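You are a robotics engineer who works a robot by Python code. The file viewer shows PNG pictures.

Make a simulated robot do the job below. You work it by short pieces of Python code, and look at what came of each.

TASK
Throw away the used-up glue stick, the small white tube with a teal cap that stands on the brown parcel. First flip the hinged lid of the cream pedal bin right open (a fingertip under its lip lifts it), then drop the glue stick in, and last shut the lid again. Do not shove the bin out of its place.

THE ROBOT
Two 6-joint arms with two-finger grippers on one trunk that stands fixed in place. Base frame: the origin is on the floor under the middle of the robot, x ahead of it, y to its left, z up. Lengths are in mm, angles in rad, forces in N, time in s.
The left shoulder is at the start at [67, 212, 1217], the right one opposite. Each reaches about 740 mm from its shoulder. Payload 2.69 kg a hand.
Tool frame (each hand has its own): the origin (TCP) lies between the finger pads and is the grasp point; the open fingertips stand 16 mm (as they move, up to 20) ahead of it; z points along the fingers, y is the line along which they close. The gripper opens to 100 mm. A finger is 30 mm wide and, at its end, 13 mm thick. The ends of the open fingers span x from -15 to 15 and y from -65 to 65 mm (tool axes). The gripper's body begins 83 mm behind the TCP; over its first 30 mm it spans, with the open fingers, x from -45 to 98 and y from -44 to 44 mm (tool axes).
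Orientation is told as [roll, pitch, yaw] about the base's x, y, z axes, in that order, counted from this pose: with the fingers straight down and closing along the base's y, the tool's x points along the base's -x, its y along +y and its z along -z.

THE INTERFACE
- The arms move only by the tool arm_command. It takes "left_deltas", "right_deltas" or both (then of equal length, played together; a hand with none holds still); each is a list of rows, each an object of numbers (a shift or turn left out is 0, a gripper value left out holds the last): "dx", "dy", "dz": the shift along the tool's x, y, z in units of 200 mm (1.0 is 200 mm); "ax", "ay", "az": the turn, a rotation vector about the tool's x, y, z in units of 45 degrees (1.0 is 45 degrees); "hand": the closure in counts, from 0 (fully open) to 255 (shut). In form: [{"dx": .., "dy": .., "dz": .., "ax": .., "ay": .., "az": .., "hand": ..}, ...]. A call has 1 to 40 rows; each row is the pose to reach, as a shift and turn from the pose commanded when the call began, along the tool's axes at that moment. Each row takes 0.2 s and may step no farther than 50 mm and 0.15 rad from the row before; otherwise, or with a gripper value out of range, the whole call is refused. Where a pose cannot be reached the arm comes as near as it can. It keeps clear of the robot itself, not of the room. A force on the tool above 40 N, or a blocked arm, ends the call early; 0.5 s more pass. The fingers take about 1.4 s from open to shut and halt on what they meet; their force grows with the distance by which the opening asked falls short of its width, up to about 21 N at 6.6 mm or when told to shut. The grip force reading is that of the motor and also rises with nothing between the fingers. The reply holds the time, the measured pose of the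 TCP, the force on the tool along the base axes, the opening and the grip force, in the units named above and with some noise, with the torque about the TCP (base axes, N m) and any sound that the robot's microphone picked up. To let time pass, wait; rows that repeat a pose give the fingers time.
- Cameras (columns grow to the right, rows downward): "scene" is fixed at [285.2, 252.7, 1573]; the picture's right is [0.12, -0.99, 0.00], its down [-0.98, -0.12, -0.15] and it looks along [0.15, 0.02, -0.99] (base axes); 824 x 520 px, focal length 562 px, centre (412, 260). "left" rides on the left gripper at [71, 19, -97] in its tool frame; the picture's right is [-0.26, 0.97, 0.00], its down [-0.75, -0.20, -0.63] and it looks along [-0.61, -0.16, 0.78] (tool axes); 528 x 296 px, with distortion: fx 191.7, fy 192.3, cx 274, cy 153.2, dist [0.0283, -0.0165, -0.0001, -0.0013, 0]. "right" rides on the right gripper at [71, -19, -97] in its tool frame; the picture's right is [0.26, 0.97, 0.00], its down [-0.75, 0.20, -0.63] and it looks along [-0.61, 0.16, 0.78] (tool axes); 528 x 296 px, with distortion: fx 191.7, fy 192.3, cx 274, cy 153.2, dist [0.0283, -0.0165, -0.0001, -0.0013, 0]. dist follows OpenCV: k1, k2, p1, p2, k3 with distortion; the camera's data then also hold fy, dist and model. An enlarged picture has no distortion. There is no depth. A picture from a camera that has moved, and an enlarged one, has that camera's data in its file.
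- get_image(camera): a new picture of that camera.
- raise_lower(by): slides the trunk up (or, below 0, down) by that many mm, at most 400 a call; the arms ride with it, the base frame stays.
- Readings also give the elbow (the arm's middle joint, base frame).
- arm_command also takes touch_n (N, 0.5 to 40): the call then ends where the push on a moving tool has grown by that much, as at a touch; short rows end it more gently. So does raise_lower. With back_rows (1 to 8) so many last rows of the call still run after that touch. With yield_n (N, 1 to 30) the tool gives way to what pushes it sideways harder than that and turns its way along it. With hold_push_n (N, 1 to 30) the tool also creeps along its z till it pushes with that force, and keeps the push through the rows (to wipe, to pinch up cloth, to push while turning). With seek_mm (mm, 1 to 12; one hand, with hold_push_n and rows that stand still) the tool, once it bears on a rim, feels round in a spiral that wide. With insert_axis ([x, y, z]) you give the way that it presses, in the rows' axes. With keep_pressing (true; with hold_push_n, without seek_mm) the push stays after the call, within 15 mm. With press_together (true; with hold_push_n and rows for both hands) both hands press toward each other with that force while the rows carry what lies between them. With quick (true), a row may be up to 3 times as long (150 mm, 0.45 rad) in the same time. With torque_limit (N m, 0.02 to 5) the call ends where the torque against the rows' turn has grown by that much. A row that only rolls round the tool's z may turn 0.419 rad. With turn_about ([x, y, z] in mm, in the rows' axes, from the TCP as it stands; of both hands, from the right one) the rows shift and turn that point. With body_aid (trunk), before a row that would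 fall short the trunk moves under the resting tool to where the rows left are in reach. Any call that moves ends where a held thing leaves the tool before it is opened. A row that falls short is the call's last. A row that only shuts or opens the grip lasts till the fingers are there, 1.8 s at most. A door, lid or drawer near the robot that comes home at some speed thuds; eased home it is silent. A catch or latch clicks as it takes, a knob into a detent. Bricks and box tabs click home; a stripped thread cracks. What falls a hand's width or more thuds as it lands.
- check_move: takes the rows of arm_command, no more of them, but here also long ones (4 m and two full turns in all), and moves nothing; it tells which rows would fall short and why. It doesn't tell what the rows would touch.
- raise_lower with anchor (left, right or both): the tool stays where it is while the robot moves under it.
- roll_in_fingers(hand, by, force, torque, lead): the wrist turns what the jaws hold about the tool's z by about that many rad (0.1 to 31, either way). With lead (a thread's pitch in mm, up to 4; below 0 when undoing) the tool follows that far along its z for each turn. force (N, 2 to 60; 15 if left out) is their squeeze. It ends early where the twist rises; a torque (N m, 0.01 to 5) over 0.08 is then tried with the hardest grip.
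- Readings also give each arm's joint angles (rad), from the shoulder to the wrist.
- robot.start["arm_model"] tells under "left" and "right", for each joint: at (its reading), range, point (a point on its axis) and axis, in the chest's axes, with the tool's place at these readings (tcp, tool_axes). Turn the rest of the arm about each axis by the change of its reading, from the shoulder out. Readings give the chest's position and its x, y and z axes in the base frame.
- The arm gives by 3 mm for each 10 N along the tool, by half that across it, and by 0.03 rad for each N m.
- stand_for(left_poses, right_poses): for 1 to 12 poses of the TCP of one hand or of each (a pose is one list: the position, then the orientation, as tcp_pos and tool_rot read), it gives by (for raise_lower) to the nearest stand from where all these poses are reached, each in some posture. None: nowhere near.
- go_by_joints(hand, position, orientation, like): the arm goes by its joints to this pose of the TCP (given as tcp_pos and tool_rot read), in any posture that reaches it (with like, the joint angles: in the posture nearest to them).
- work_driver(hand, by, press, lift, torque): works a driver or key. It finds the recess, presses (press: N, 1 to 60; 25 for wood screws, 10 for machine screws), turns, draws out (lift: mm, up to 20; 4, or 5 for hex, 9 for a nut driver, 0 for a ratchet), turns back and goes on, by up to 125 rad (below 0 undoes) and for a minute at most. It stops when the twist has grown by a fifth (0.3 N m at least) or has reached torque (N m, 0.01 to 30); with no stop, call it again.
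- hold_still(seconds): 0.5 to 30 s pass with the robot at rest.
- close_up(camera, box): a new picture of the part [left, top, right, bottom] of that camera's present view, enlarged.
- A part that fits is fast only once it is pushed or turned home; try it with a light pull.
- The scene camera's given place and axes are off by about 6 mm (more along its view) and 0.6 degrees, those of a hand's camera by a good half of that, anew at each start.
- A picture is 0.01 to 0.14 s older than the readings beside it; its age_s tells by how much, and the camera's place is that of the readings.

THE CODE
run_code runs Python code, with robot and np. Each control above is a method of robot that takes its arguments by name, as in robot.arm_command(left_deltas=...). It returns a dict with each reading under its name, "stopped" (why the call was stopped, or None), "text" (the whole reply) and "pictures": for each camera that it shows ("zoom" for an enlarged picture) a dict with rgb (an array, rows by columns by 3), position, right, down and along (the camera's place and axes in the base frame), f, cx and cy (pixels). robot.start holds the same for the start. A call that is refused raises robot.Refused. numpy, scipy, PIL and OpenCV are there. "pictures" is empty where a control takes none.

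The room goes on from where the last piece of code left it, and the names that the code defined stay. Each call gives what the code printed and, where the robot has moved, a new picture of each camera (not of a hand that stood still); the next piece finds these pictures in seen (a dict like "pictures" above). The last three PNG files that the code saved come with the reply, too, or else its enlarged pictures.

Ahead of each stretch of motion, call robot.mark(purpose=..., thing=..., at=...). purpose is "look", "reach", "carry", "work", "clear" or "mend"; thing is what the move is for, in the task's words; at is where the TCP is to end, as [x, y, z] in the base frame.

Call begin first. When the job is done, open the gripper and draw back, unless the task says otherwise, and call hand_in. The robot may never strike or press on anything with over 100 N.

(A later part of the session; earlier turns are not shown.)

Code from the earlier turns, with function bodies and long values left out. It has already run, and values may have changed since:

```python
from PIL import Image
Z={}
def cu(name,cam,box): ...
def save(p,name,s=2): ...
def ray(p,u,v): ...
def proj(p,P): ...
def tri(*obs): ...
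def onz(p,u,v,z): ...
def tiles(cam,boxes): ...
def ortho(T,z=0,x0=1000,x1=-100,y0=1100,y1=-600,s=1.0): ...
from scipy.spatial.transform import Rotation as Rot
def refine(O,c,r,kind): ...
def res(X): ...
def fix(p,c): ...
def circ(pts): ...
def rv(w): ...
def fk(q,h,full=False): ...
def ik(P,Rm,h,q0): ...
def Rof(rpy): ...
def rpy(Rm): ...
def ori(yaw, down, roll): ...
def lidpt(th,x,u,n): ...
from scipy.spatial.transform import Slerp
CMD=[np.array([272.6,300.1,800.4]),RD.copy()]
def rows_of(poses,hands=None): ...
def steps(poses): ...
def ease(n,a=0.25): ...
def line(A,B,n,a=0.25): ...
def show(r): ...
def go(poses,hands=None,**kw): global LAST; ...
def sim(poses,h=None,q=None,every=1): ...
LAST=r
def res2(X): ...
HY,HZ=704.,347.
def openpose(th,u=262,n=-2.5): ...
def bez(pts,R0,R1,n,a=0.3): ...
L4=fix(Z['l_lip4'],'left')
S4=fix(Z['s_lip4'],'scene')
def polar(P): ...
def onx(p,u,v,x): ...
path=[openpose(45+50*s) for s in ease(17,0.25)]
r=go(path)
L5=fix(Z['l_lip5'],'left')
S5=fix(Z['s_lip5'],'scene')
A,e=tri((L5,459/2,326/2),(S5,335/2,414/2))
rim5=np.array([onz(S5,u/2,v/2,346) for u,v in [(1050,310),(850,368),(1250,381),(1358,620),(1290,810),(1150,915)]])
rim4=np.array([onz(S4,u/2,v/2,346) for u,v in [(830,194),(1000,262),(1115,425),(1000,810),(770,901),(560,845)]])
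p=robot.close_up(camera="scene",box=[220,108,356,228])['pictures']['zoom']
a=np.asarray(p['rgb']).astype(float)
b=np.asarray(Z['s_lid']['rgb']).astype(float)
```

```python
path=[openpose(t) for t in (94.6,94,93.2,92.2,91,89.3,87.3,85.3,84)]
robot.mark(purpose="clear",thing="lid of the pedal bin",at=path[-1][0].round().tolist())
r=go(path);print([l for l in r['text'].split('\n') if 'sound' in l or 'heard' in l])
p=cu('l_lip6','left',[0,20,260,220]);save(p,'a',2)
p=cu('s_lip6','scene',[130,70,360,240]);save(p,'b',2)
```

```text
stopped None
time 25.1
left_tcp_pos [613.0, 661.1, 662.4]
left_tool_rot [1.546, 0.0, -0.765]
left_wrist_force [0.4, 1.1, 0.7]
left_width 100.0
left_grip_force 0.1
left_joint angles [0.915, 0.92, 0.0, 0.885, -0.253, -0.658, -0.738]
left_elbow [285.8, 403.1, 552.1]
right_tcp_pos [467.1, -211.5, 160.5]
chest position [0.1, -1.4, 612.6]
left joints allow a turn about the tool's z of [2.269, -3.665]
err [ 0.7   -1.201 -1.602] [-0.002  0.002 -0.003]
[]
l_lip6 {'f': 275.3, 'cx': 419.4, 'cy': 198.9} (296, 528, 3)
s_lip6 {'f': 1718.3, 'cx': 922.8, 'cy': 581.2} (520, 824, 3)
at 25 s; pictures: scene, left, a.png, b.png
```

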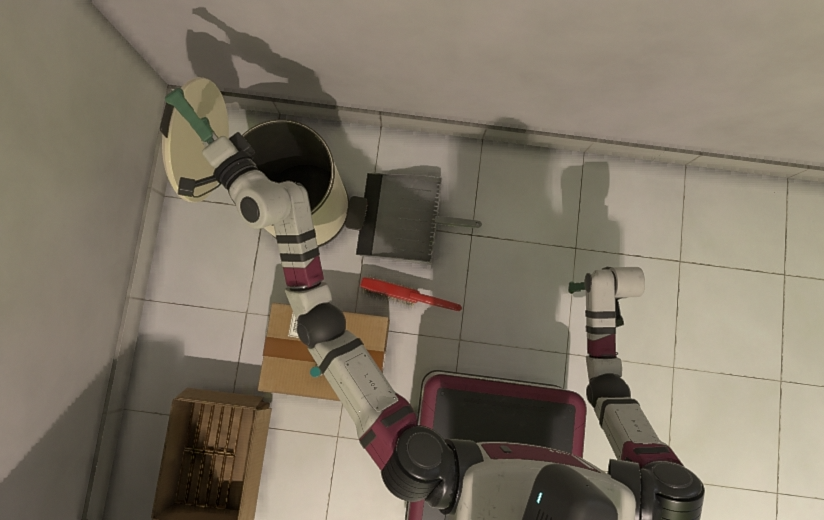

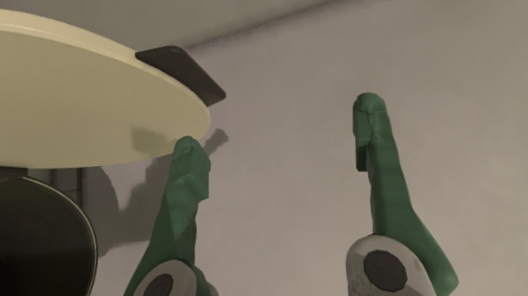

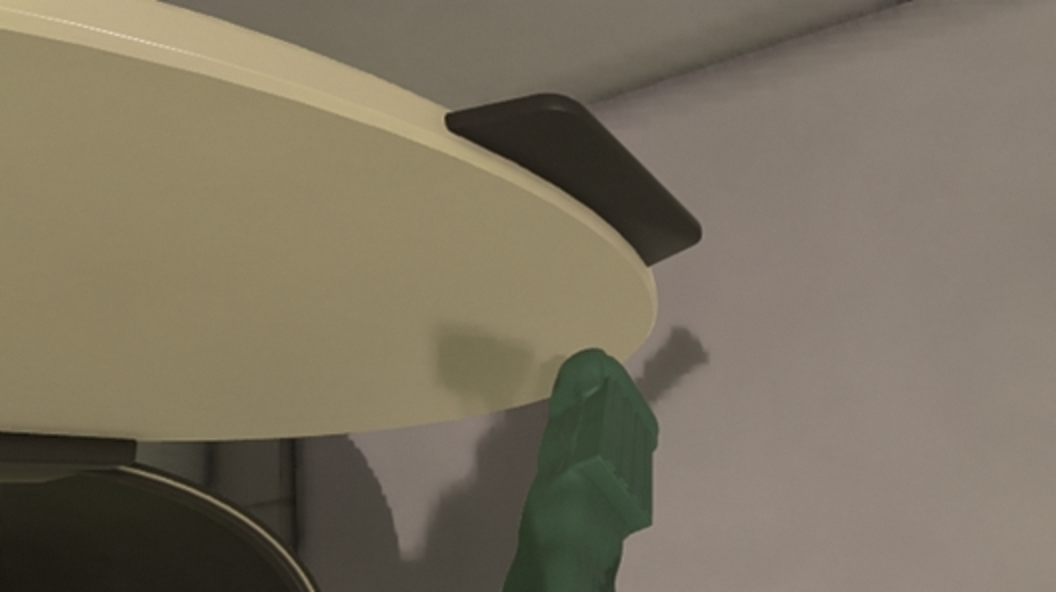

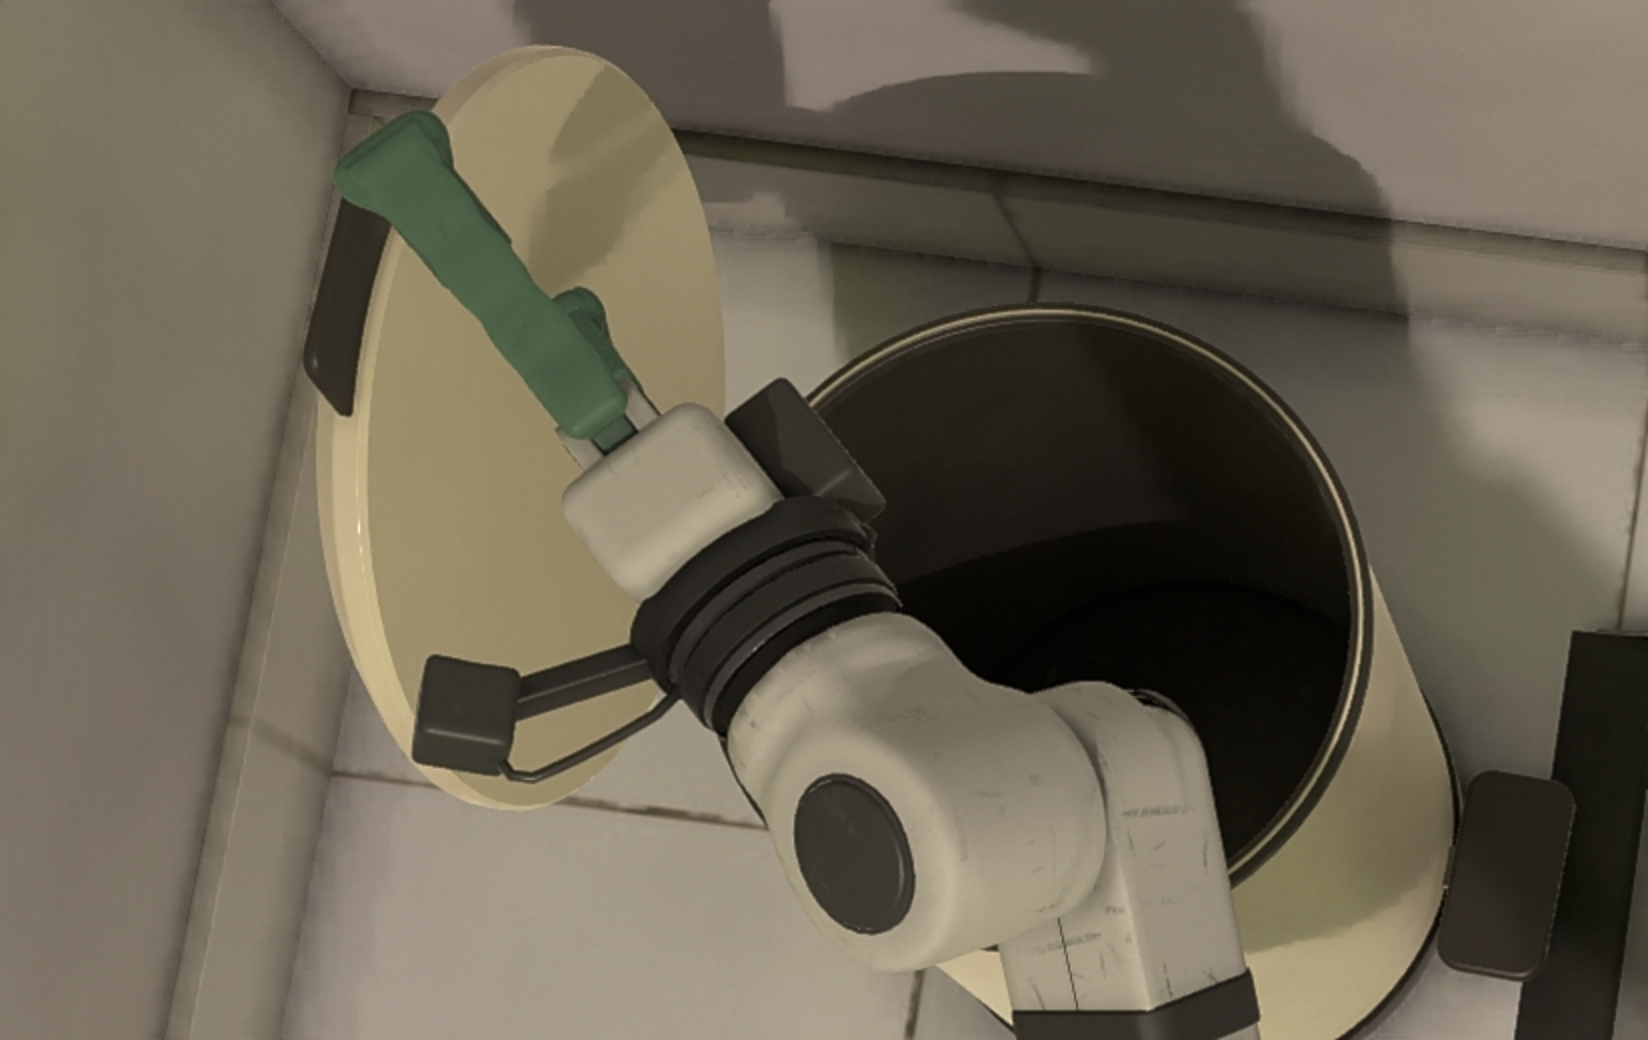

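```python
G=fix(Z['s_glue2'],'scene')
b=onz(G,426,256,150);print(b)
for z in (230,240,250,260):print(onz(G,362,280,z))
GL=np.array([180.,450.5,222])
for yaw in (20,35,50):
  for dn in (60,70,80):
    Rg=ori(yaw,dn,0)
    for P in (GL,GL+[0,0,70],GL+[50,30,70]):
        q,e=ik(P,Rg,612,[-0.8,0.9,0,2.3,0.4,-1.2,1.1]);print(yaw,dn,P,q.round(2),round(e,1),fk(q,612,True)[2][3].round())
```

```text
[180.5 450.8 150. ]
[179.  453.4 230. ]
[179.7 451.9 240. ]
[180.5 450.4 250. ]
[181.3 448.9 260. ]
20 60 [180.  450.5 222. ] [-0.96  0.78  0.    2.22  0.21 -0.72  0.77] 0.0 [-139.  387.  498.]
20 60 [180.  450.5 292. ] [-1.15  1.12  0.    2.38 -0.01 -0.72  1.27] 13.0 [-116.  441.  584.]
20 60 [230.  480.5 292. ] [-1.15  1.47  0.    2.19 -0.07 -0.51  1.67] 2.6 [-39. 483. 633.]
20 70 [180.  450.5 222. ] [-0.91  0.93  0.    2.26  0.42 -0.9   0.79] 0.0 [-112.  421.  513.]
20 70 [180.  450.5 292. ] [-1.15  1.35  0.    2.41  0.2  -0.79  1.34] 17.2 [-66. 472. 617.]
20 70 [230.  480.5 292. ] [-1.15  1.67  0.    2.21  0.23 -0.52  1.61] 10.3 [ 10. 492. 659.]
20 80 [180.  450.5 222. ] [-0.83  1.06  0.    2.26  0.66 -1.06  0.79] 0.0 [-80. 448. 524.]
20 80 [180.  450.5 292. ] [-1.15  1.6   0.    2.39  0.44 -0.75  1.4 ] 21.6 [ -6. 490. 651.]
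20 80 [230.  480.5 292. ] [-1.03  1.78  0.    2.22  0.76 -0.6   1.28] 13.6 [ 45. 494. 670.]
35 60 [180.  450.5 222. ] [-0.89  0.65  0.    2.26  0.09 -0.94  0.96] 0.0 [-137.  360.  464.]
35 60 [180.  450.5 292. ] [-1.13  1.1   0.    2.44 -0.   -0.9   1.48] 0.0 [-116.  439.  579.]
35 60 [230.  480.5 292. ] [-0.99  1.29  0.    2.33  0.16 -0.87  1.55] 0.0 [-63. 472. 587.]
35 70 [180.  450.5 222. ] [-0.85  0.83  0.    2.29  0.34 -1.08  1.  ] 0.0 [-113.  404.  485.]
35 70 [180.  450.5 292. ] [-1.15  1.38  0.    2.45  0.2  -0.89  1.63] 8.0 [-60. 475. 621.]
35 70 [230.  480.5 292. ] [-1.12  1.68  0.    2.27  0.28 -0.67  1.83] 4.4 [ 15. 493. 659.]
35 80 [180.  450.5 222. ] [-0.8   1.01  0.    2.28  0.61 -1.16  1.04] 0.0 [-81. 440. 509.]
35 80 [180.  450.5 292. ] [-1.15  1.62  0.    2.41  0.43 -0.8   1.69] 17.5 [ -1. 491. 654.]
35 80 [230.  480.5 292. ] [-1.    1.76  0.    2.25  0.76 -0.68  1.55] 10.2 [ 42. 495. 667.]
50 60 [180.  450.5 222. ] [-0.8   0.52  0.    2.28 -0.01 -1.17  1.11] 0.0 [-125.  336.  430.]
50 60 [180.  450.5 292. ] [-0.95  0.89  0.    2.51  0.07 -1.24  1.45] 2.0 [-123.  411.  514.]
50 60 [230.  480.5 292. ] [-0.8   1.08  0.    2.4   0.24 -1.24  1.54] 0.0 [-70. 452. 522.]
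50 70 [180.  450.5 222. ] [-0.78  0.74  0.    2.31  0.27 -1.27  1.21] 0.0 [-106.  388.  458.]
50 70 [180.  450.5 292. ] [-1.14  1.44  0.    2.48  0.24 -0.99  1.91] 0.0 [-46. 481. 628.]
50 70 [230.  480.5 292. ] [-0.93  1.51  0.    2.35  0.49 -0.97  1.8 ] 0.0 [-11. 491. 619.]
50 80 [180.  450.5 222. ] [-0.76  0.96  0.    2.29  0.58 -1.26  1.28] 0.0 [-80. 433. 494.]
50 80 [180.  450.5 292. ] [-1.14  1.65  0.    2.43  0.46 -0.85  1.97] 13.9 [  7. 492. 657.]
50 80 [230.  480.5 292. ] [-0.97  1.76  0.    2.27  0.78 -0.76  1.79] 6.4 [ 42. 495. 665.]
at 25 s; pictures: none, as the robot has not moved
```

```python
S6=fix(Z['s_lip6'],'scene');L6=fix(Z['l_lip6'],'left')
rim6=np.array([onz(S6,u/2,v/2,346) for u,v in [(1050,310),(850,370),(1250,379),(1361,620),(1293,810),(1240,870)]]);print(circ(rim6))
print(tri((L6,446/2,114/2),(S6,338/2,414/2)),tri((L5,664/2,401/2),(S5,406/2,176/2)),tri((L5,462/2,347/2),(S5,348/2,415/2)))
def handpts(w):
    pts=[]
    for s in(-1,1):
        for z in (16,0,-20):
            for x in(-15,15):
                for y in (w/2,w/2+14):pts.append((x,s*y,z))
        for x in(-12,12):pts+= [(x,s*(w/2*0.7+30),-45),(x,s*(w/2*0.5+40),-70)]
    for x in(-45,0,45):
        for y in(-44,44):
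            for z in(-83,-113,-160,-205):pts.append((x,y,z))
    for x in (60,98):
        for y in (0,40):
            for z in(-83,-120):pts.append((x,y,z))
    return np.array(pts,float)
def clear(P,Rm,w=100):
    W=P+handpts(w)@Rm.T
    dr=np.hypot(W[:,0]-619,W[:,1]-583)
    b=np.hypot(np.maximum(np.abs(dr-121)-5,0),np.maximum(W[:,2]-347,0)).min()
    l=np.hypot(np.maximum(np.hypot(W[:,0]-625,W[:,2]-472)-126,0),np.maximum(np.abs(W[:,1]-728)-22,0)).min()
    g=np.hypot(np.maximum(np.hypot(W[:,0]-180.5,W[:,1]-450.5)-12.5,0),np.maximum(W[:,2]-250,0)).min()
    return np.array([b,l,g,W[:,2].min()-150]).round()
Rg=ori(42,66,0)
PG=GL+np.array([60,50,50])
path=bez([CMD[0],[500,560,600],[380,560,390],PG],CMD[1],Rg,22,0.22)
print(steps(path));q=sim(path);print(np.array([clear(*p) for p in path]).T)
p2=line((PG,Rg),(GL,Rg),6);sim(p2,q=q);print(np.array([clear(*p) for p in p2]).T)
print(robot.check_move(left_deltas=rows_of(path+p2))['text'])
```

```text
(array([618.288, 583.134, 120.96 ]), array([-0.172, -0.179,  0.735, -0.516, -0.836,  0.968]))
(array([587.3, 734. , 591.4]), [0.5, 0.5]) (array([662.8, 726. , 593.7]), [0.2, 0.2]) (array([587.9, 730.7, 590.3]), [0.3, 0.3])
(np.float64(33.235850422964695), 0.10637204405995279)
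0 [610. 660. 663.] [ 0.9   0.92  0.    0.91 -0.25 -0.69 -0.73] 0.0 [[285.0, 407.0, 551.0], [469.0, 511.0, 668.0]]
1 [603. 654. 658.] [ 0.86  0.92  0.    1.   -0.24 -0.76 -0.7 ] 0.0 [[279.0, 410.0, 543.0], [464.0, 503.0, 668.0]]
2 [591. 644. 650.] [ 0.8   0.93  0.    1.13 -0.22 -0.88 -0.65] 0.0 [[269.0, 414.0, 532.0], [456.0, 490.0, 666.0]]
3 [575. 632. 638.] [ 0.73  0.93  0.    1.27 -0.2  -1.03 -0.58] 0.0 [[257.0, 419.0, 519.0], [445.0, 475.0, 662.0]]
4 [554. 618. 620.] [ 0.65  0.94  0.    1.43 -0.17 -1.19 -0.48] 0.0 [[243.0, 424.0, 506.0], [431.0, 458.0, 655.0]]
5 [532. 605. 598.] [ 0.57  0.94  0.    1.56 -0.14 -1.33 -0.38] 0.0 [[227.0, 429.0, 495.0], [417.0, 443.0, 646.0]]
6 [511. 594. 575.] [ 0.49  0.95  0.    1.68 -0.11 -1.45 -0.27] 0.0 [[212.0, 433.0, 485.0], [402.0, 431.0, 636.0]]
7 [489. 585. 552.] [ 0.42  0.96  0.    1.78 -0.07 -1.56 -0.15] 0.0 [[195.0, 438.0, 478.0], [388.0, 423.0, 625.0]]
8 [469. 577. 527.] [ 0.34  0.97  0.    1.87 -0.02 -1.64 -0.02] 0.0 [[177.0, 443.0, 472.0], [374.0, 417.0, 614.0]]
9 [448. 569. 502.] [ 0.25  0.99  0.    1.95  0.05 -1.7   0.12] 0.0 [[157.0, 448.0, 469.0], [359.0, 414.0, 602.0]]
10 [427. 562. 477.] [ 0.16  1.02  0.    2.02  0.12 -1.74  0.28] 0.0 [[135.0, 455.0, 469.0], [344.0, 412.0, 589.0]]
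11 [407. 556. 452.] [ 0.06  1.06  0.    2.09  0.21 -1.74  0.44] 0.0 [[111.0, 462.0, 474.0], [328.0, 413.0, 576.0]]
12 [386. 550. 426.] [-0.05  1.11  0.    2.15  0.29 -1.71  0.62] 0.0 [[86.0, 470.0, 483.0], [312.0, 415.0, 562.0]]
13 [365. 544. 401.] [-0.17  1.16  0.    2.2   0.37 -1.65  0.79] 0.0 [[62.0, 477.0, 497.0], [295.0, 418.0, 548.0]]
14 [344. 537. 377.] [-0.3   1.22  0.    2.23  0.43 -1.55  0.96] 0.0 [[39.0, 482.0, 515.0], [277.0, 422.0, 533.0]]
15 [322. 530. 352.] [-0.43  1.27  0.    2.25  0.46 -1.43  1.11] 0.0 [[19.0, 485.0, 533.0], [258.0, 427.0, 517.0]]
16 [300. 523. 329.] [-0.56  1.3   0.    2.26  0.47 -1.3   1.24] 0.0 [[1.0, 486.0, 547.0], [237.0, 432.0, 501.0]]
17 [279. 516. 307.] [-0.66  1.3   0.    2.26  0.47 -1.18  1.33] 0.0 [[-15.0, 484.0, 555.0], [217.0, 437.0, 486.0]]
18 [262. 509. 291.] [-0.73  1.28  0.    2.26  0.46 -1.1   1.38] 0.0 [[-29.0, 480.0, 557.0], [200.0, 441.0, 475.0]]
19 [250. 505. 280.] [-0.77  1.26  0.    2.25  0.45 -1.04  1.4 ] 0.0 [[-39.0, 477.0, 557.0], [188.0, 443.0, 466.0]]
20 [242. 502. 274.] [-0.8   1.25  0.    2.25  0.45 -1.01  1.42] 0.0 [[-45.0, 474.0, 556.0], [181.0, 444.0, 461.0]]
21 [240. 500. 272.] [-0.81  1.24  0.    2.25  0.45 -1.    1.42] 0.0 [[-47.0, 473.0, 556.0], [178.0, 445.0, 459.0]]
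[[252. 247. 240. 228. 209. 186. 162. 138. 117. 101.  92.  85.  87.  99. 116. 137. 158. 178. 194. 206. 213. 216.]
 [ 26.  34.  45.  61.  79.  93.  94.  98. 103. 108. 119. 134. 154. 178. 207. 238. 271. 295. 314. 326. 332. 335.]
 [455. 449. 439. 426. 409. 393. 377. 352. 323. 291. 260. 230. 200. 172. 146. 122. 100.  84.  73.  68.  67.  67.]
 [448. 443. 434. 421. 402. 381. 358. 335. 312. 290. 267. 245. 223. 203. 182. 163. 144. 128. 116. 108. 103. 101.]]
0 [236. 497. 268.] [-0.8   1.2   0.    2.25  0.43 -1.02  1.39] 0.0 [[-53.0, 468.0, 547.0], [174.0, 441.0, 456.0]]
1 [223. 487. 258.] [-0.8   1.09  0.    2.27  0.38 -1.07  1.32] 0.0 [[-71.0, 452.0, 524.0], [161.0, 431.0, 445.0]]
2 [210. 475. 247.] [-0.8   0.96  0.    2.29  0.32 -1.1   1.25] 0.0 [[-88.0, 432.0, 501.0], [148.0, 420.0, 434.0]]
3 [197. 464. 236.] [-0.81  0.84  0.    2.29  0.26 -1.13  1.17] 0.0 [[-104.0, 409.0, 481.0], [135.0, 409.0, 423.0]]
4 [184. 454. 226.] [-0.82  0.74  0.    2.29  0.21 -1.13  1.09] 0.0 [[-116.0, 385.0, 466.0], [122.0, 398.0, 413.0]]
5 [180. 450. 222.] [-0.83  0.7   0.    2.29  0.19 -1.13  1.07] 0.0 [[-121.0, 377.0, 461.0], [118.0, 395.0, 409.0]]
[[221. 236. 253. 269. 284. 290.]
 [341. 359. 378. 398. 415. 422.]
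 [ 64.  51.  40.  37.  37.  37.]
 [ 98.  87.  76.  65.  55.  51.]]
every row is in reach
at 25 s; pictures: scene
```

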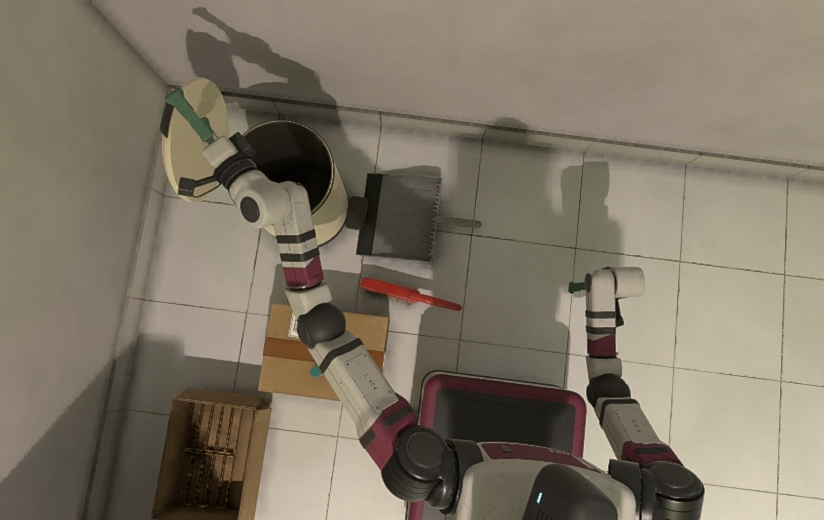

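```python
GL=np.array([180.5,450.6,214.])
Rg=ori(42,68,0)
n=25
pos=bez([CMD[0],[480,545,590],[345,590,360],GL],CMD[1],Rg,n,0.24)
sl=Slerp([0,1],Rot.from_matrix([CMD[1],Rg]));er=np.r_[ease(n-3,0.24),1,1,1]
path=[(p[0],sl(min(e,1)).as_matrix()) for p,e in zip(pos,er)]
def cnt(w):return 255*(1-w/100)
hands=[cnt(np.interp(k,[6,16],[100,70])) for k in range(n)]
print(steps(path));q=sim(path,every=3);cl=np.array([clear(*p,w=70 if k>15 else 100) for k,p in enumerate(path)]);print(cl.min(0))
t=robot.check_move(left_deltas=rows_of(path))['text'];print(t)
if 'every row' in t and cl.min()>15:
    robot.mark(purpose="reach",thing="glue stick",at=GL.tolist())
    r=go(path,hands)
    p=cu('l_g','left',[170,60,400,220]);save(p,'a',2)
    p=cu('s_bin7','scene',[150,70,380,250]);save(p,'b',2)
```

```text
(np.float64(35.05227660294417), 0.11012190575133347)
0 [610. 661. 663.] [ 0.9   0.92  0.    0.91 -0.25 -0.68 -0.73] 0.0 [[286.0, 406.0, 551.0], [469.0, 512.0, 669.0]]
3 [580. 636. 643.] [ 0.76  0.93  0.    1.22 -0.2  -1.   -0.6 ] 0.0 [[263.0, 417.0, 525.0], [450.0, 479.0, 666.0]]
6 [515. 601. 586.] [ 0.53  0.96  0.    1.64 -0.1  -1.45 -0.3 ] 0.0 [[219.0, 434.0, 493.0], [407.0, 437.0, 647.0]]
9 [446. 576. 510.] [ 0.26  1.04  0.    1.94  0.1  -1.71  0.13] 0.0 [[156.0, 456.0, 481.0], [359.0, 420.0, 612.0]]
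12 [380. 556. 431.] [-0.1   1.22  0.    2.16  0.4  -1.68  0.7 ] 0.0 [[78.0, 483.0, 512.0], [310.0, 423.0, 571.0]]
15 [314. 533. 353.] [-0.53  1.42  0.    2.26  0.54 -1.32  1.23] 0.0 [[20.0, 495.0, 574.0], [254.0, 434.0, 522.0]]
18 [247. 499. 279.] [-0.73  1.2   0.    2.28  0.45 -1.14  1.33] 0.0 [[-42.0, 471.0, 540.0], [190.0, 435.0, 465.0]]
21 [197. 464. 229.] [-0.79  0.85  0.    2.27  0.31 -1.14  1.14] 0.0 [[-98.0, 410.0, 478.0], [140.0, 413.0, 419.0]]
24 [180. 451. 214.] [-0.8   0.71  0.    2.27  0.24 -1.15  1.05] 0.0 [[-115.0, 379.0, 458.0], [123.0, 399.0, 404.0]]
[92. 25. 22. 44.]
every row is in reach
stopped None
time 30.4
left_tcp_pos [179.2, 450.1, 214.0]
left_tool_rot [0.003, -0.387, 0.727]
left_wrist_force [0.0, 0.4, 0.5]
left_width 70.1
left_grip_force 0.1
left_joint angles [-0.808, 0.702, 0.0, 2.272, 0.23, -1.148, 1.042]
left_elbow [-114.3, 378.1, 458.1]
right_tcp_pos [467.1, -211.5, 160.5]
chest position [-0.0, -1.5, 612.6]
left joints allow a turn about the tool's z of [4.014, -1.92]
err [-1.3 -0.5  0. ] [ 0.004 -0.    -0.005]
l_g {'f': 357.4, 'cx': 243.3, 'cy': 172.2} (296, 528, 3)
s_bin7 {'f': 1622.8, 'cx': 836.7, 'cy': 548.9} (520, 824, 3)
at 30 s; pictures: scene, left, a.png, b.png
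```

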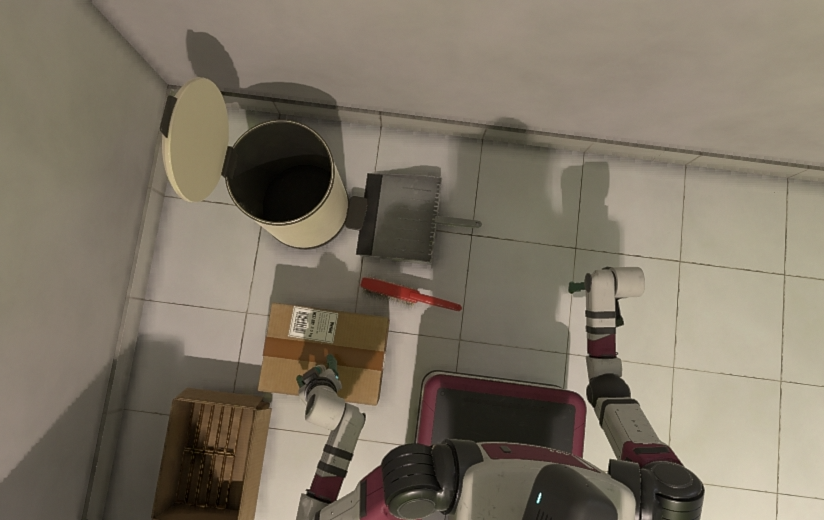

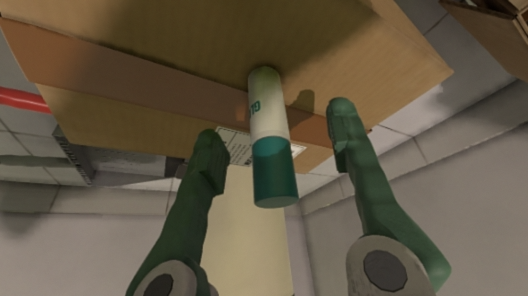

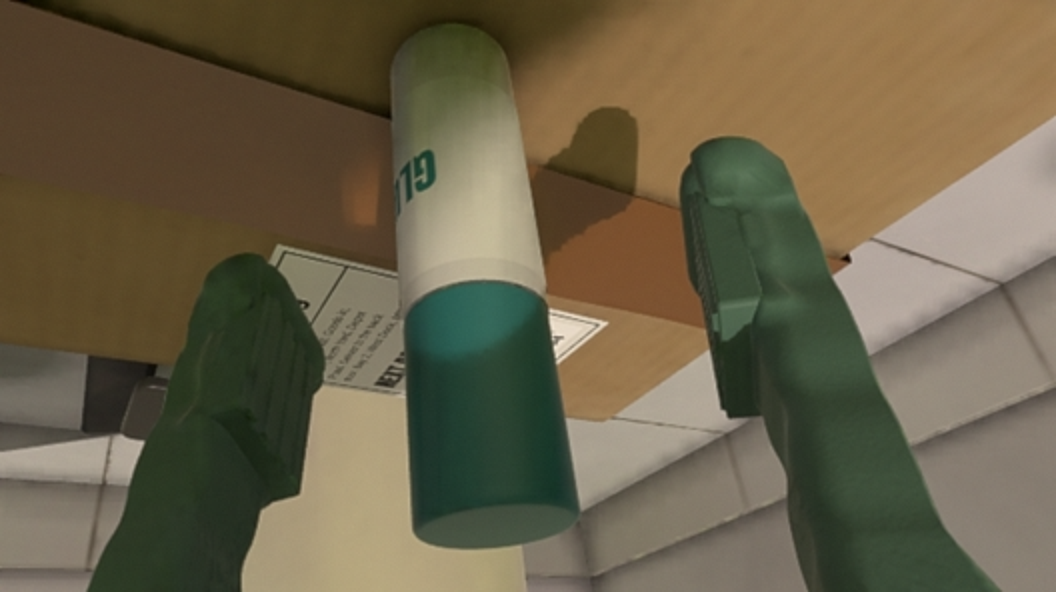

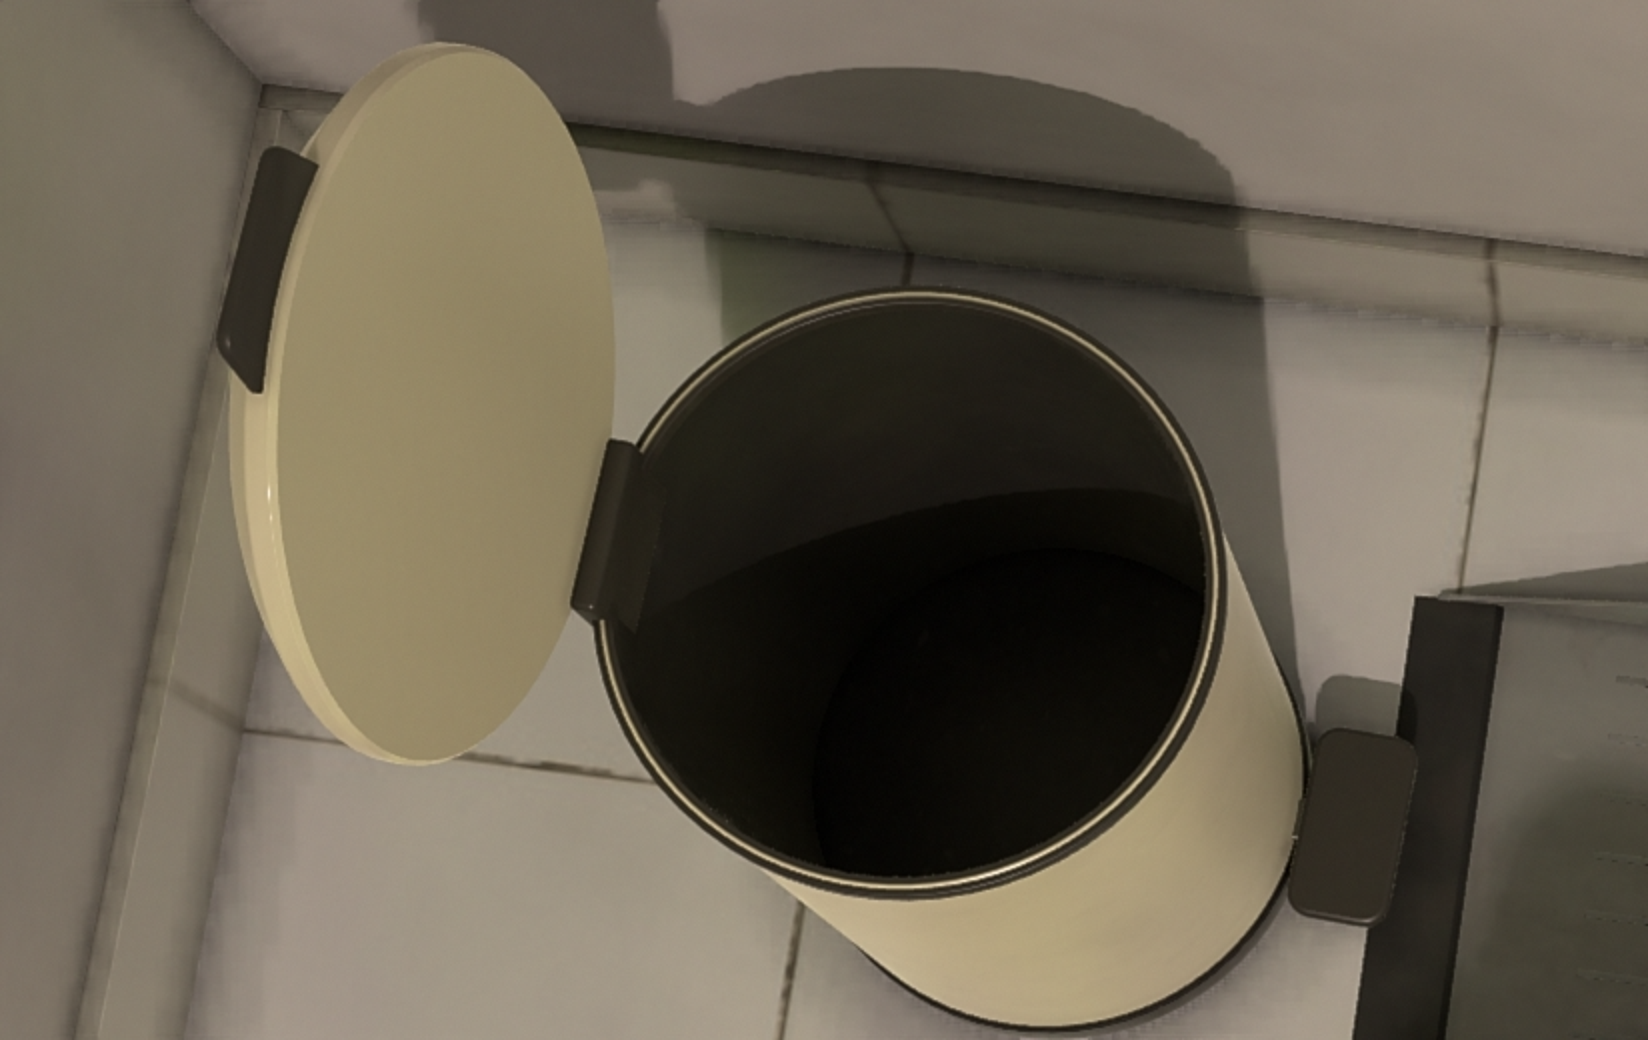

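```python
LG=fix(Z['l_g'],'left')
T,e=tri((LG,497/2,526/2),(G,362,280));off=Rg.T@(np.r_[T[:2],214]-np.array(LAST['left_tcp_pos']));print(T,e,off)
if abs(off[1])<3 and abs(off[0])<5:
    robot.mark(purpose="reach",thing="glue stick",at=GL.tolist())
    r=go([tuple(CMD)],[255])
```

```text
[180.8 449.9 245.6] [1.3, 1.3] [-0.978 -1.219  0.395]
stopped None
time 31.8
left_tcp_pos [178.8, 450.1, 214.2]
left_tool_rot [-0.001, -0.381, 0.732]
left_wrist_force [0.3, 0.8, 0.4]
left_width 24.8
left_grip_force 21.1
left_joint angles [-0.813, 0.714, 0.0, 2.274, 0.243, -1.141, 1.051]
left_elbow [-116.6, 381.8, 460.5]
right_tcp_pos [467.1, -211.4, 160.5]
chest position [-0.0, -1.5, 612.6]
left_mean force [-0.02, 0.09, 0.04]
right_mean force [0.21, 0.2, 0.19]
left joints allow a turn about the tool's z of [4.014, -1.92]
err [-1.7 -0.5  0.2] [-0.003  0.002 -0.001]
at 32 s; pictures: scene, left
```

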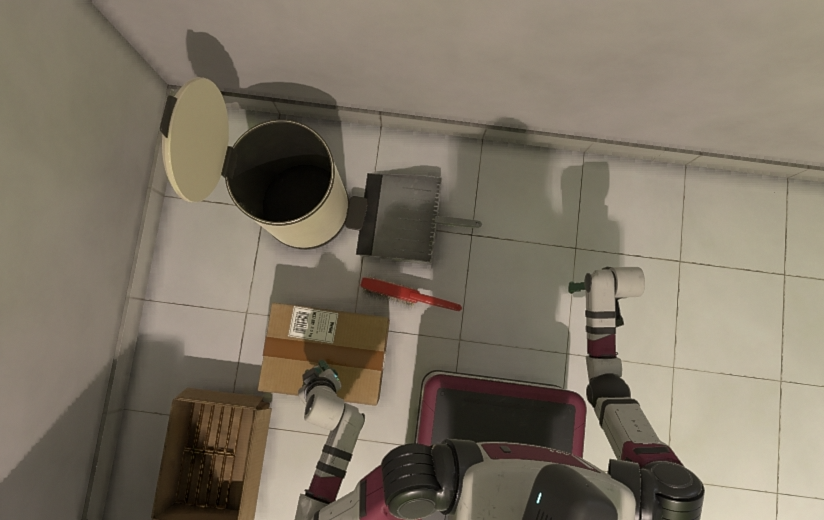

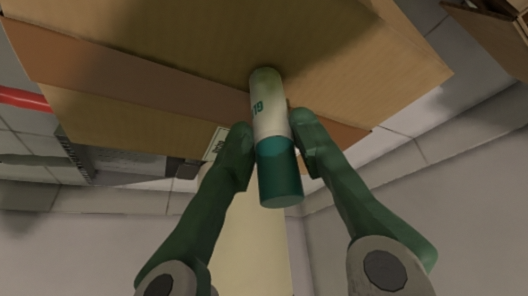

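```python
DP=np.array([600,566,374.]);Rd=ori(36,56,0)
path=bez([CMD[0],CMD[0]+[40,10,70],[390,490,450],[590,560,570],DP],CMD[1],Rd,24,0.25)
print(steps(path));q=sim(path)
sb=Rg.T@np.array([0,0,-64.])
def stickclear(P,Rm):
    W=np.array([P+Rm@sb*s for s in (0,.5,1)]);dr=np.hypot(W[:,0]-619,W[:,1]-583)
    return np.hypot(np.maximum(np.abs(dr-121)-5-12,0),np.maximum(W[:,2]-350,0)).min()
cl=np.array([np.r_[clear(*p,w=25),stickclear(*p)] for p in path]);print(cl.T.round())
print(clear(DP,Rd,70))
t=robot.check_move(left_deltas=rows_of(path))['text'];print(t)
if 'every row' in t and cl[:,[0,1,4]].min()>18:
    robot.mark(purpose="carry",thing="glue stick",at=DP.tolist())
    r=go(path)
```

```text
(np.float64(32.61955890124939), 0.013004155658912534)
0 [182. 451. 216.] [-0.8   0.72  0.    2.28  0.24 -1.15  1.06] 0.0 [[-114.0, 382.0, 459.0], [125.0, 399.0, 406.0]]
1 [186. 452. 223.] [-0.8   0.75  0.    2.29  0.25 -1.16  1.08] 0.0 [[-111.0, 389.0, 465.0], [128.0, 400.0, 413.0]]
2 [194. 454. 234.] [-0.8   0.81  0.    2.32  0.28 -1.18  1.13] 0.0 [[-105.0, 402.0, 474.0], [135.0, 402.0, 424.0]]
3 [206. 456. 249.] [-0.79  0.9   0.    2.35  0.31 -1.19  1.2 ] 0.0 [[-94.0, 420.0, 488.0], [146.0, 403.0, 438.0]]
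4 [221. 460. 268.] [-0.79  1.02  0.    2.38  0.35 -1.19  1.3 ] 0.0 [[-77.0, 443.0, 510.0], [160.0, 406.0, 456.0]]
5 [241. 464. 289.] [-0.79  1.2   0.    2.4   0.41 -1.16  1.44] 0.0 [[-50.0, 469.0, 546.0], [178.0, 410.0, 477.0]]
6 [264. 469. 312.] [-0.84  1.48  0.    2.39  0.45 -1.02  1.67] 0.0 [[-8.0, 492.0, 608.0], [199.0, 414.0, 499.0]]
7 [288. 475. 334.] [-0.83  1.66  0.    2.37  0.49 -0.97  1.79] 5.6 [[30.0, 497.0, 643.0], [224.0, 413.0, 515.0]]
8 [312. 480. 355.] [-0.69  1.69  0.    2.35  0.63 -1.02  1.73] 9.6 [[45.0, 498.0, 645.0], [250.0, 415.0, 533.0]]
9 [337. 486. 376.] [-0.57  1.72  0.    2.31  0.77 -1.05  1.66] 9.7 [[59.0, 498.0, 651.0], [274.0, 421.0, 553.0]]
10 [362. 493. 395.] [-0.47  1.76  0.    2.26  0.89 -1.05  1.58] 5.8 [[71.0, 497.0, 660.0], [295.0, 430.0, 574.0]]
11 [388. 500. 413.] [-0.5   1.93  0.    2.18  0.99 -0.87  1.6 ] 0.0 [[94.0, 485.0, 702.0], [313.0, 440.0, 594.0]]
12 [415. 507. 430.] [-0.62  2.19  0.    2.07  1.07 -0.63  1.67] 0.0 [[133.0, 456.0, 751.0], [338.0, 446.0, 610.0]]
13 [443. 515. 445.] [-0.7   2.37  0.    1.95  1.21 -0.46  1.65] 0.0 [[167.0, 427.0, 774.0], [364.0, 453.0, 623.0]]
14 [472. 524. 457.] [-0.8   2.54  0.    1.81  1.47 -0.31  1.51] 0.0 [[202.0, 396.0, 785.0], [391.0, 461.0, 635.0]]
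15 [502. 533. 466.] [-0.85  2.57  0.    1.73  1.41 -0.23  1.58] 13.6 [[212.0, 392.0, 780.0], [402.0, 467.0, 636.0]]
16 [533. 542. 468.] [-0.95  2.57  0.    1.62  1.11 -0.12  1.86] 29.5 [[220.0, 396.0, 767.0], [411.0, 476.0, 628.0]]
17 [563. 552. 459.] [-1.12  2.57  0.    1.19  0.18  0.3   2.8 ] 36.4 [[230.0, 404.0, 741.0], [429.0, 497.0, 632.0]]
18 [583. 559. 438.] [-1.14  2.57  0.    1.25  0.39  0.23  2.58] 57.3 [[232.0, 405.0, 737.0], [425.0, 503.0, 621.0]]
19 [593. 563. 417.] [-1.15  2.57  0.    1.29  0.47  0.19  2.5 ] 73.8 [[232.0, 405.0, 736.0], [422.0, 503.0, 613.0]]
20 [597. 565. 398.] [-1.15  2.57  0.    1.32  0.49  0.16  2.48] 86.1 [[232.0, 405.0, 736.0], [419.0, 500.0, 607.0]]
21 [599. 566. 385.] [-1.15  2.57  0.    1.35  0.49  0.13  2.47] 94.6 [[232.0, 405.0, 736.0], [417.0, 498.0, 602.0]]
22 [600. 566. 377.] [-1.15  2.57  0.    1.36  0.48  0.12  2.47] 99.6 [[232.0, 405.0, 736.0], [416.0, 496.0, 599.0]]
23 [600. 566. 374.] [-1.15  2.57  0.    1.36  0.48  0.12  2.47] 101.2 [[232.0, 405.0, 736.0], [416.0, 495.0, 599.0]]
[[302. 297. 289. 278. 262. 241. 218. 194. 170. 146. 125. 109.  99.  98.  94.  97. 100.  98.  93.  85.  73.  59.  52.  49.]
 [419. 414. 405. 393. 377. 355. 331. 308. 285. 260. 234. 210. 188. 168. 151. 139. 130. 120. 113. 109. 107. 106. 106. 106.]
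 [  1.   0.   0.   0.  16.  40.  71. 103. 136. 158. 180. 204. 228. 253. 278. 302. 324. 338. 341. 336. 330. 324. 320. 318.]
 [ 46.  53.  64.  79.  97. 119. 141. 163. 184. 204. 224. 242. 258. 273. 286. 294. 296. 287. 267. 245. 227. 213. 205. 202.]
 [319. 314. 306. 294. 277. 256. 232. 207. 182. 156. 129. 101.  74.  53.  45.  52.  58.  68.  77.  84.  84.  84.  83.  82.]]
[ 49.  88. 318. 202.]
left hand would fall short: row 8, 9, 10, 11, 12, 13, 14, 15, 16 (row 8: the arm can't take that pose from this posture; short by 25.0 mm and 0.017 rad; another posture of the arm reaches the last pose; with body_aid the robot looks for a place from which the rows are in reach)
at 32 s; pictures: scene
```

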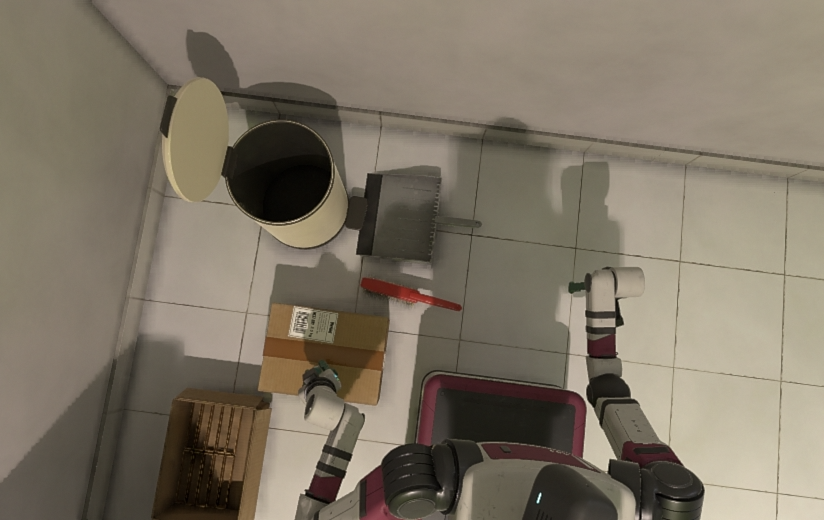

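```python
DP=np.array([602,568,376.]);Rd=ori(37,52,0)
n=24
pos=bez([CMD[0],CMD[0]+[50,10,55],[430,500,290],[400,500,500],[595,565,530],DP],CMD[1],Rd,n,0.25)
es=ease(n,0.25)
path=[(p[0],ori(np.interp(e,[0,1],[42,37]),68-16*np.sin(min(e/0.6,1)*np.pi/2),0)) for p,e in zip(pos,es)]
print(steps(path));q=sim(path)
cl=np.array([np.r_[clear(*p,w=25),stickclear(*p)] for p in path]);print(cl.T.round())
t=robot.check_move(left_deltas=rows_of(path))['text'];print(t)
```

```text
(np.float64(31.673905718572428), 0.03574754769507584)
0 [182. 451. 216.] [-0.8   0.71  0.    2.27  0.24 -1.15  1.05] 0.0 [[-114.0, 381.0, 458.0], [125.0, 399.0, 406.0]]
1 [188. 452. 221.] [-0.79  0.73  0.    2.28  0.24 -1.16  1.07] 0.0 [[-111.0, 385.0, 459.0], [129.0, 399.0, 410.0]]
2 [199. 454. 229.] [-0.77  0.75  0.    2.3   0.24 -1.18  1.09] 0.0 [[-104.0, 391.0, 460.0], [137.0, 399.0, 416.0]]
3 [214. 457. 238.] [-0.74  0.78  0.    2.31  0.24 -1.21  1.12] 0.0 [[-93.0, 400.0, 459.0], [149.0, 400.0, 424.0]]
4 [235. 462. 250.] [-0.68  0.82  0.    2.31  0.25 -1.24  1.14] 0.0 [[-79.0, 409.0, 457.0], [165.0, 400.0, 433.0]]
5 [259. 467. 265.] [-0.62  0.86  0.    2.31  0.27 -1.28  1.16] 0.0 [[-60.0, 420.0, 455.0], [185.0, 402.0, 444.0]]
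6 [285. 472. 281.] [-0.54  0.9   0.    2.3   0.29 -1.32  1.18] 0.0 [[-38.0, 431.0, 455.0], [206.0, 404.0, 457.0]]
7 [311. 478. 299.] [-0.46  0.95  0.    2.29  0.33 -1.36  1.2 ] 0.0 [[-16.0, 442.0, 459.0], [227.0, 406.0, 472.0]]
8 [335. 484. 319.] [-0.38  1.    0.    2.28  0.37 -1.39  1.21] 0.0 [[6.0, 453.0, 465.0], [247.0, 409.0, 488.0]]
9 [359. 490. 339.] [-0.3   1.06  0.    2.25  0.42 -1.41  1.22] 0.0 [[28.0, 462.0, 473.0], [267.0, 413.0, 506.0]]
10 [381. 496. 360.] [-0.21  1.1   0.    2.22  0.48 -1.44  1.21] 0.0 [[50.0, 469.0, 482.0], [287.0, 417.0, 525.0]]
11 [404. 502. 382.] [-0.12  1.13  0.    2.18  0.54 -1.47  1.19] 0.0 [[73.0, 473.0, 489.0], [308.0, 423.0, 545.0]]
12 [427. 509. 403.] [-0.    1.14  0.    2.11  0.59 -1.51  1.14] 0.0 [[97.0, 474.0, 493.0], [329.0, 429.0, 565.0]]
13 [450. 516. 423.] [ 0.13  1.12  0.    2.03  0.62 -1.56  1.06] 0.0 [[124.0, 470.0, 493.0], [352.0, 437.0, 585.0]]
14 [475. 524. 441.] [ 0.27  1.08  0.    1.91  0.62 -1.61  0.95] 0.0 [[156.0, 461.0, 492.0], [376.0, 445.0, 602.0]]
15 [502. 533. 455.] [ 0.41  1.02  0.    1.76  0.58 -1.64  0.83] 0.0 [[190.0, 448.0, 491.0], [403.0, 455.0, 616.0]]
16 [531. 543. 461.] [ 0.55  0.94  0.    1.58  0.51 -1.62  0.71] 0.0 [[224.0, 430.0, 493.0], [432.0, 465.0, 622.0]]
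17 [560. 553. 455.] [ 0.67  0.87  0.    1.36  0.44 -1.54  0.6 ] 0.0 [[254.0, 411.0, 498.0], [461.0, 476.0, 616.0]]
18 [582. 561. 437.] [ 0.75  0.81  0.    1.16  0.38 -1.43  0.52] 0.0 [[274.0, 395.0, 502.0], [482.0, 484.0, 599.0]]
19 [593. 565. 417.] [ 0.79  0.78  0.    1.03  0.35 -1.33  0.48] 0.0 [[284.0, 384.0, 503.0], [493.0, 488.0, 578.0]]
20 [599. 567. 399.] [ 0.8   0.75  0.    0.94  0.33 -1.25  0.46] 0.0 [[288.0, 378.0, 502.0], [498.0, 491.0, 561.0]]
21 [601. 568. 386.] [ 0.8   0.74  0.    0.89  0.32 -1.2   0.45] 0.0 [[290.0, 374.0, 500.0], [500.0, 492.0, 548.0]]
22 [602. 568. 379.] [ 0.8   0.73  0.    0.87  0.31 -1.18  0.45] 0.0 [[291.0, 372.0, 498.0], [501.0, 492.0, 540.0]]
23 [602. 568. 376.] [ 0.8   0.72  0.    0.86  0.31 -1.17  0.45] 0.0 [[291.0, 372.0, 498.0], [501.0, 492.0, 538.0]]
[[301. 295. 284. 269. 248. 223. 196. 170. 146. 122.  99.  82.  74.  75.  77.  86.  92.  94.  91.  82.  64.  51.  44.  42.]
 [419. 414. 405. 392. 375. 352. 328. 305. 278. 252. 227. 205. 184. 166. 150. 138. 128. 118. 111. 107. 105. 104. 104. 104.]
 [  1.   0.   0.   0.  17.  44.  57.  68.  86. 109. 135. 163. 192. 222. 252. 281. 306. 324. 331. 330. 324. 319. 315. 314.]
 [ 45.  51.  58.  68.  79.  93. 110. 128. 147. 168. 189. 210. 231. 251. 269. 283. 289. 283. 265. 245. 228. 215. 207. 204.]
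 [318. 311. 300. 283. 260. 233. 204. 177. 150. 124. 100.  76.  52.  29.  29.  43.  55.  70.  82.  89.  89.  88.  86.  85.]]
every row is in reach
at 32 s; pictures: scene
```

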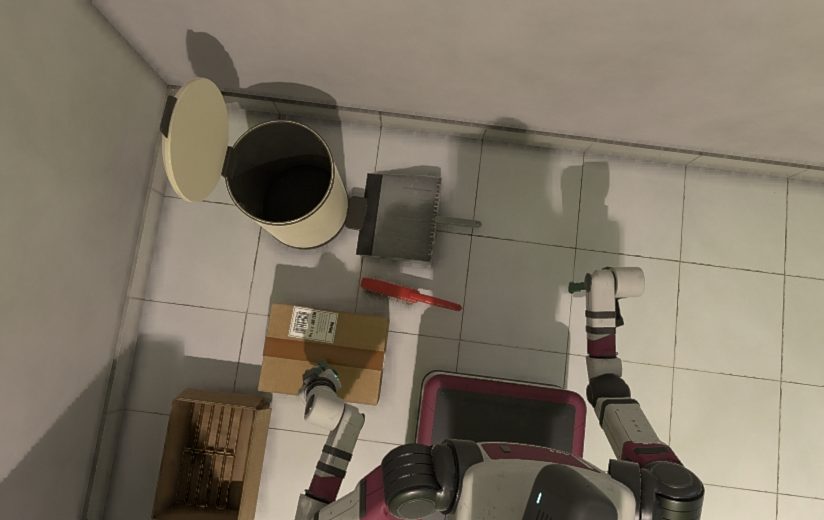

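```python
pos=bez([CMD[0],CMD[0]+[25,5,60],[440,505,280],[385,500,520],[595,565,540],DP],CMD[1],Rd,n,0.25)
path=[(p[0],ori(np.interp(e,[0,1],[42,37]),68-16*np.sin(min(e/0.55,1)*np.pi/2),0)) for p,e in zip(pos,es)]
print(steps(path));q=sim(path,every=4)
cl=np.array([np.r_[clear(*p,w=25),stickclear(*p)] for p in path]);print(cl.min(0))
t=robot.check_move(left_deltas=rows_of(path))['text'];print(t)
if 'every row' in t and cl[:,[0,1,4]].min()>25:
    robot.mark(purpose="carry",thing="glue stick",at=DP.tolist())
    r=go(path)
    p=cu('s_bin8','scene',[150,70,380,250]);save(p,'b',1)
```

```text
(np.float64(32.318124824181574), 0.037899244582917636)
0 [182. 451. 216.] [-0.81  0.71  0.    2.28  0.24 -1.15  1.06] 0.0 [[-115.0, 381.0, 459.0], [124.0, 399.0, 406.0]]
4 [232. 462. 255.] [-0.71  0.84  0.    2.33  0.25 -1.23  1.16] 0.0 [[-82.0, 412.0, 464.0], [162.0, 400.0, 437.0]]
8 [334. 485. 326.] [-0.41  1.05  0.    2.3   0.37 -1.37  1.26] 0.0 [[4.0, 459.0, 477.0], [244.0, 409.0, 494.0]]
12 [426. 511. 413.] [-0.02  1.21  0.    2.13  0.63 -1.49  1.17] 0.0 [[94.0, 481.0, 509.0], [328.0, 431.0, 575.0]]
16 [533. 545. 469.] [ 0.58  0.95  0.    1.56  0.52 -1.63  0.7 ] 0.0 [[228.0, 430.0, 499.0], [434.0, 468.0, 630.0]]
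20 [599. 567. 400.] [ 0.8   0.75  0.    0.94  0.33 -1.25  0.46] 0.0 [[288.0, 378.0, 502.0], [499.0, 491.0, 561.0]]
23 [602. 568. 376.] [ 0.8   0.72  0.    0.86  0.31 -1.17  0.45] 0.0 [[291.0, 372.0, 498.0], [501.0, 492.0, 538.0]]
[ 42.    104.      0.     46.     34.858]
every row is in reach
stopped None
time 37.0
left_tcp_pos [602.7, 567.9, 376.3]
left_tool_rot [0.006, -0.664, 0.643]
left_wrist_force [0.5, 1.2, -0.6]
left_width 24.8
left_grip_force 21.1
left_joint angles [0.805, 0.723, 0.0, 0.852, 0.307, -1.168, 0.447]
left_elbow [292.4, 372.1, 496.4]
right_tcp_pos [467.2, -211.4, 160.5]
chest position [0.2, -1.5, 612.6]
left joints allow a turn about the tool's z of [3.316, -2.443]
err [ 0.7 -0.1  0.3] [0.004 0.002 0.001]
s_bin8 {'f': 1622.8, 'cx': 836.7, 'cy': 548.9} (520, 824, 3)
at 37 s; pictures: scene, left, b.png
```

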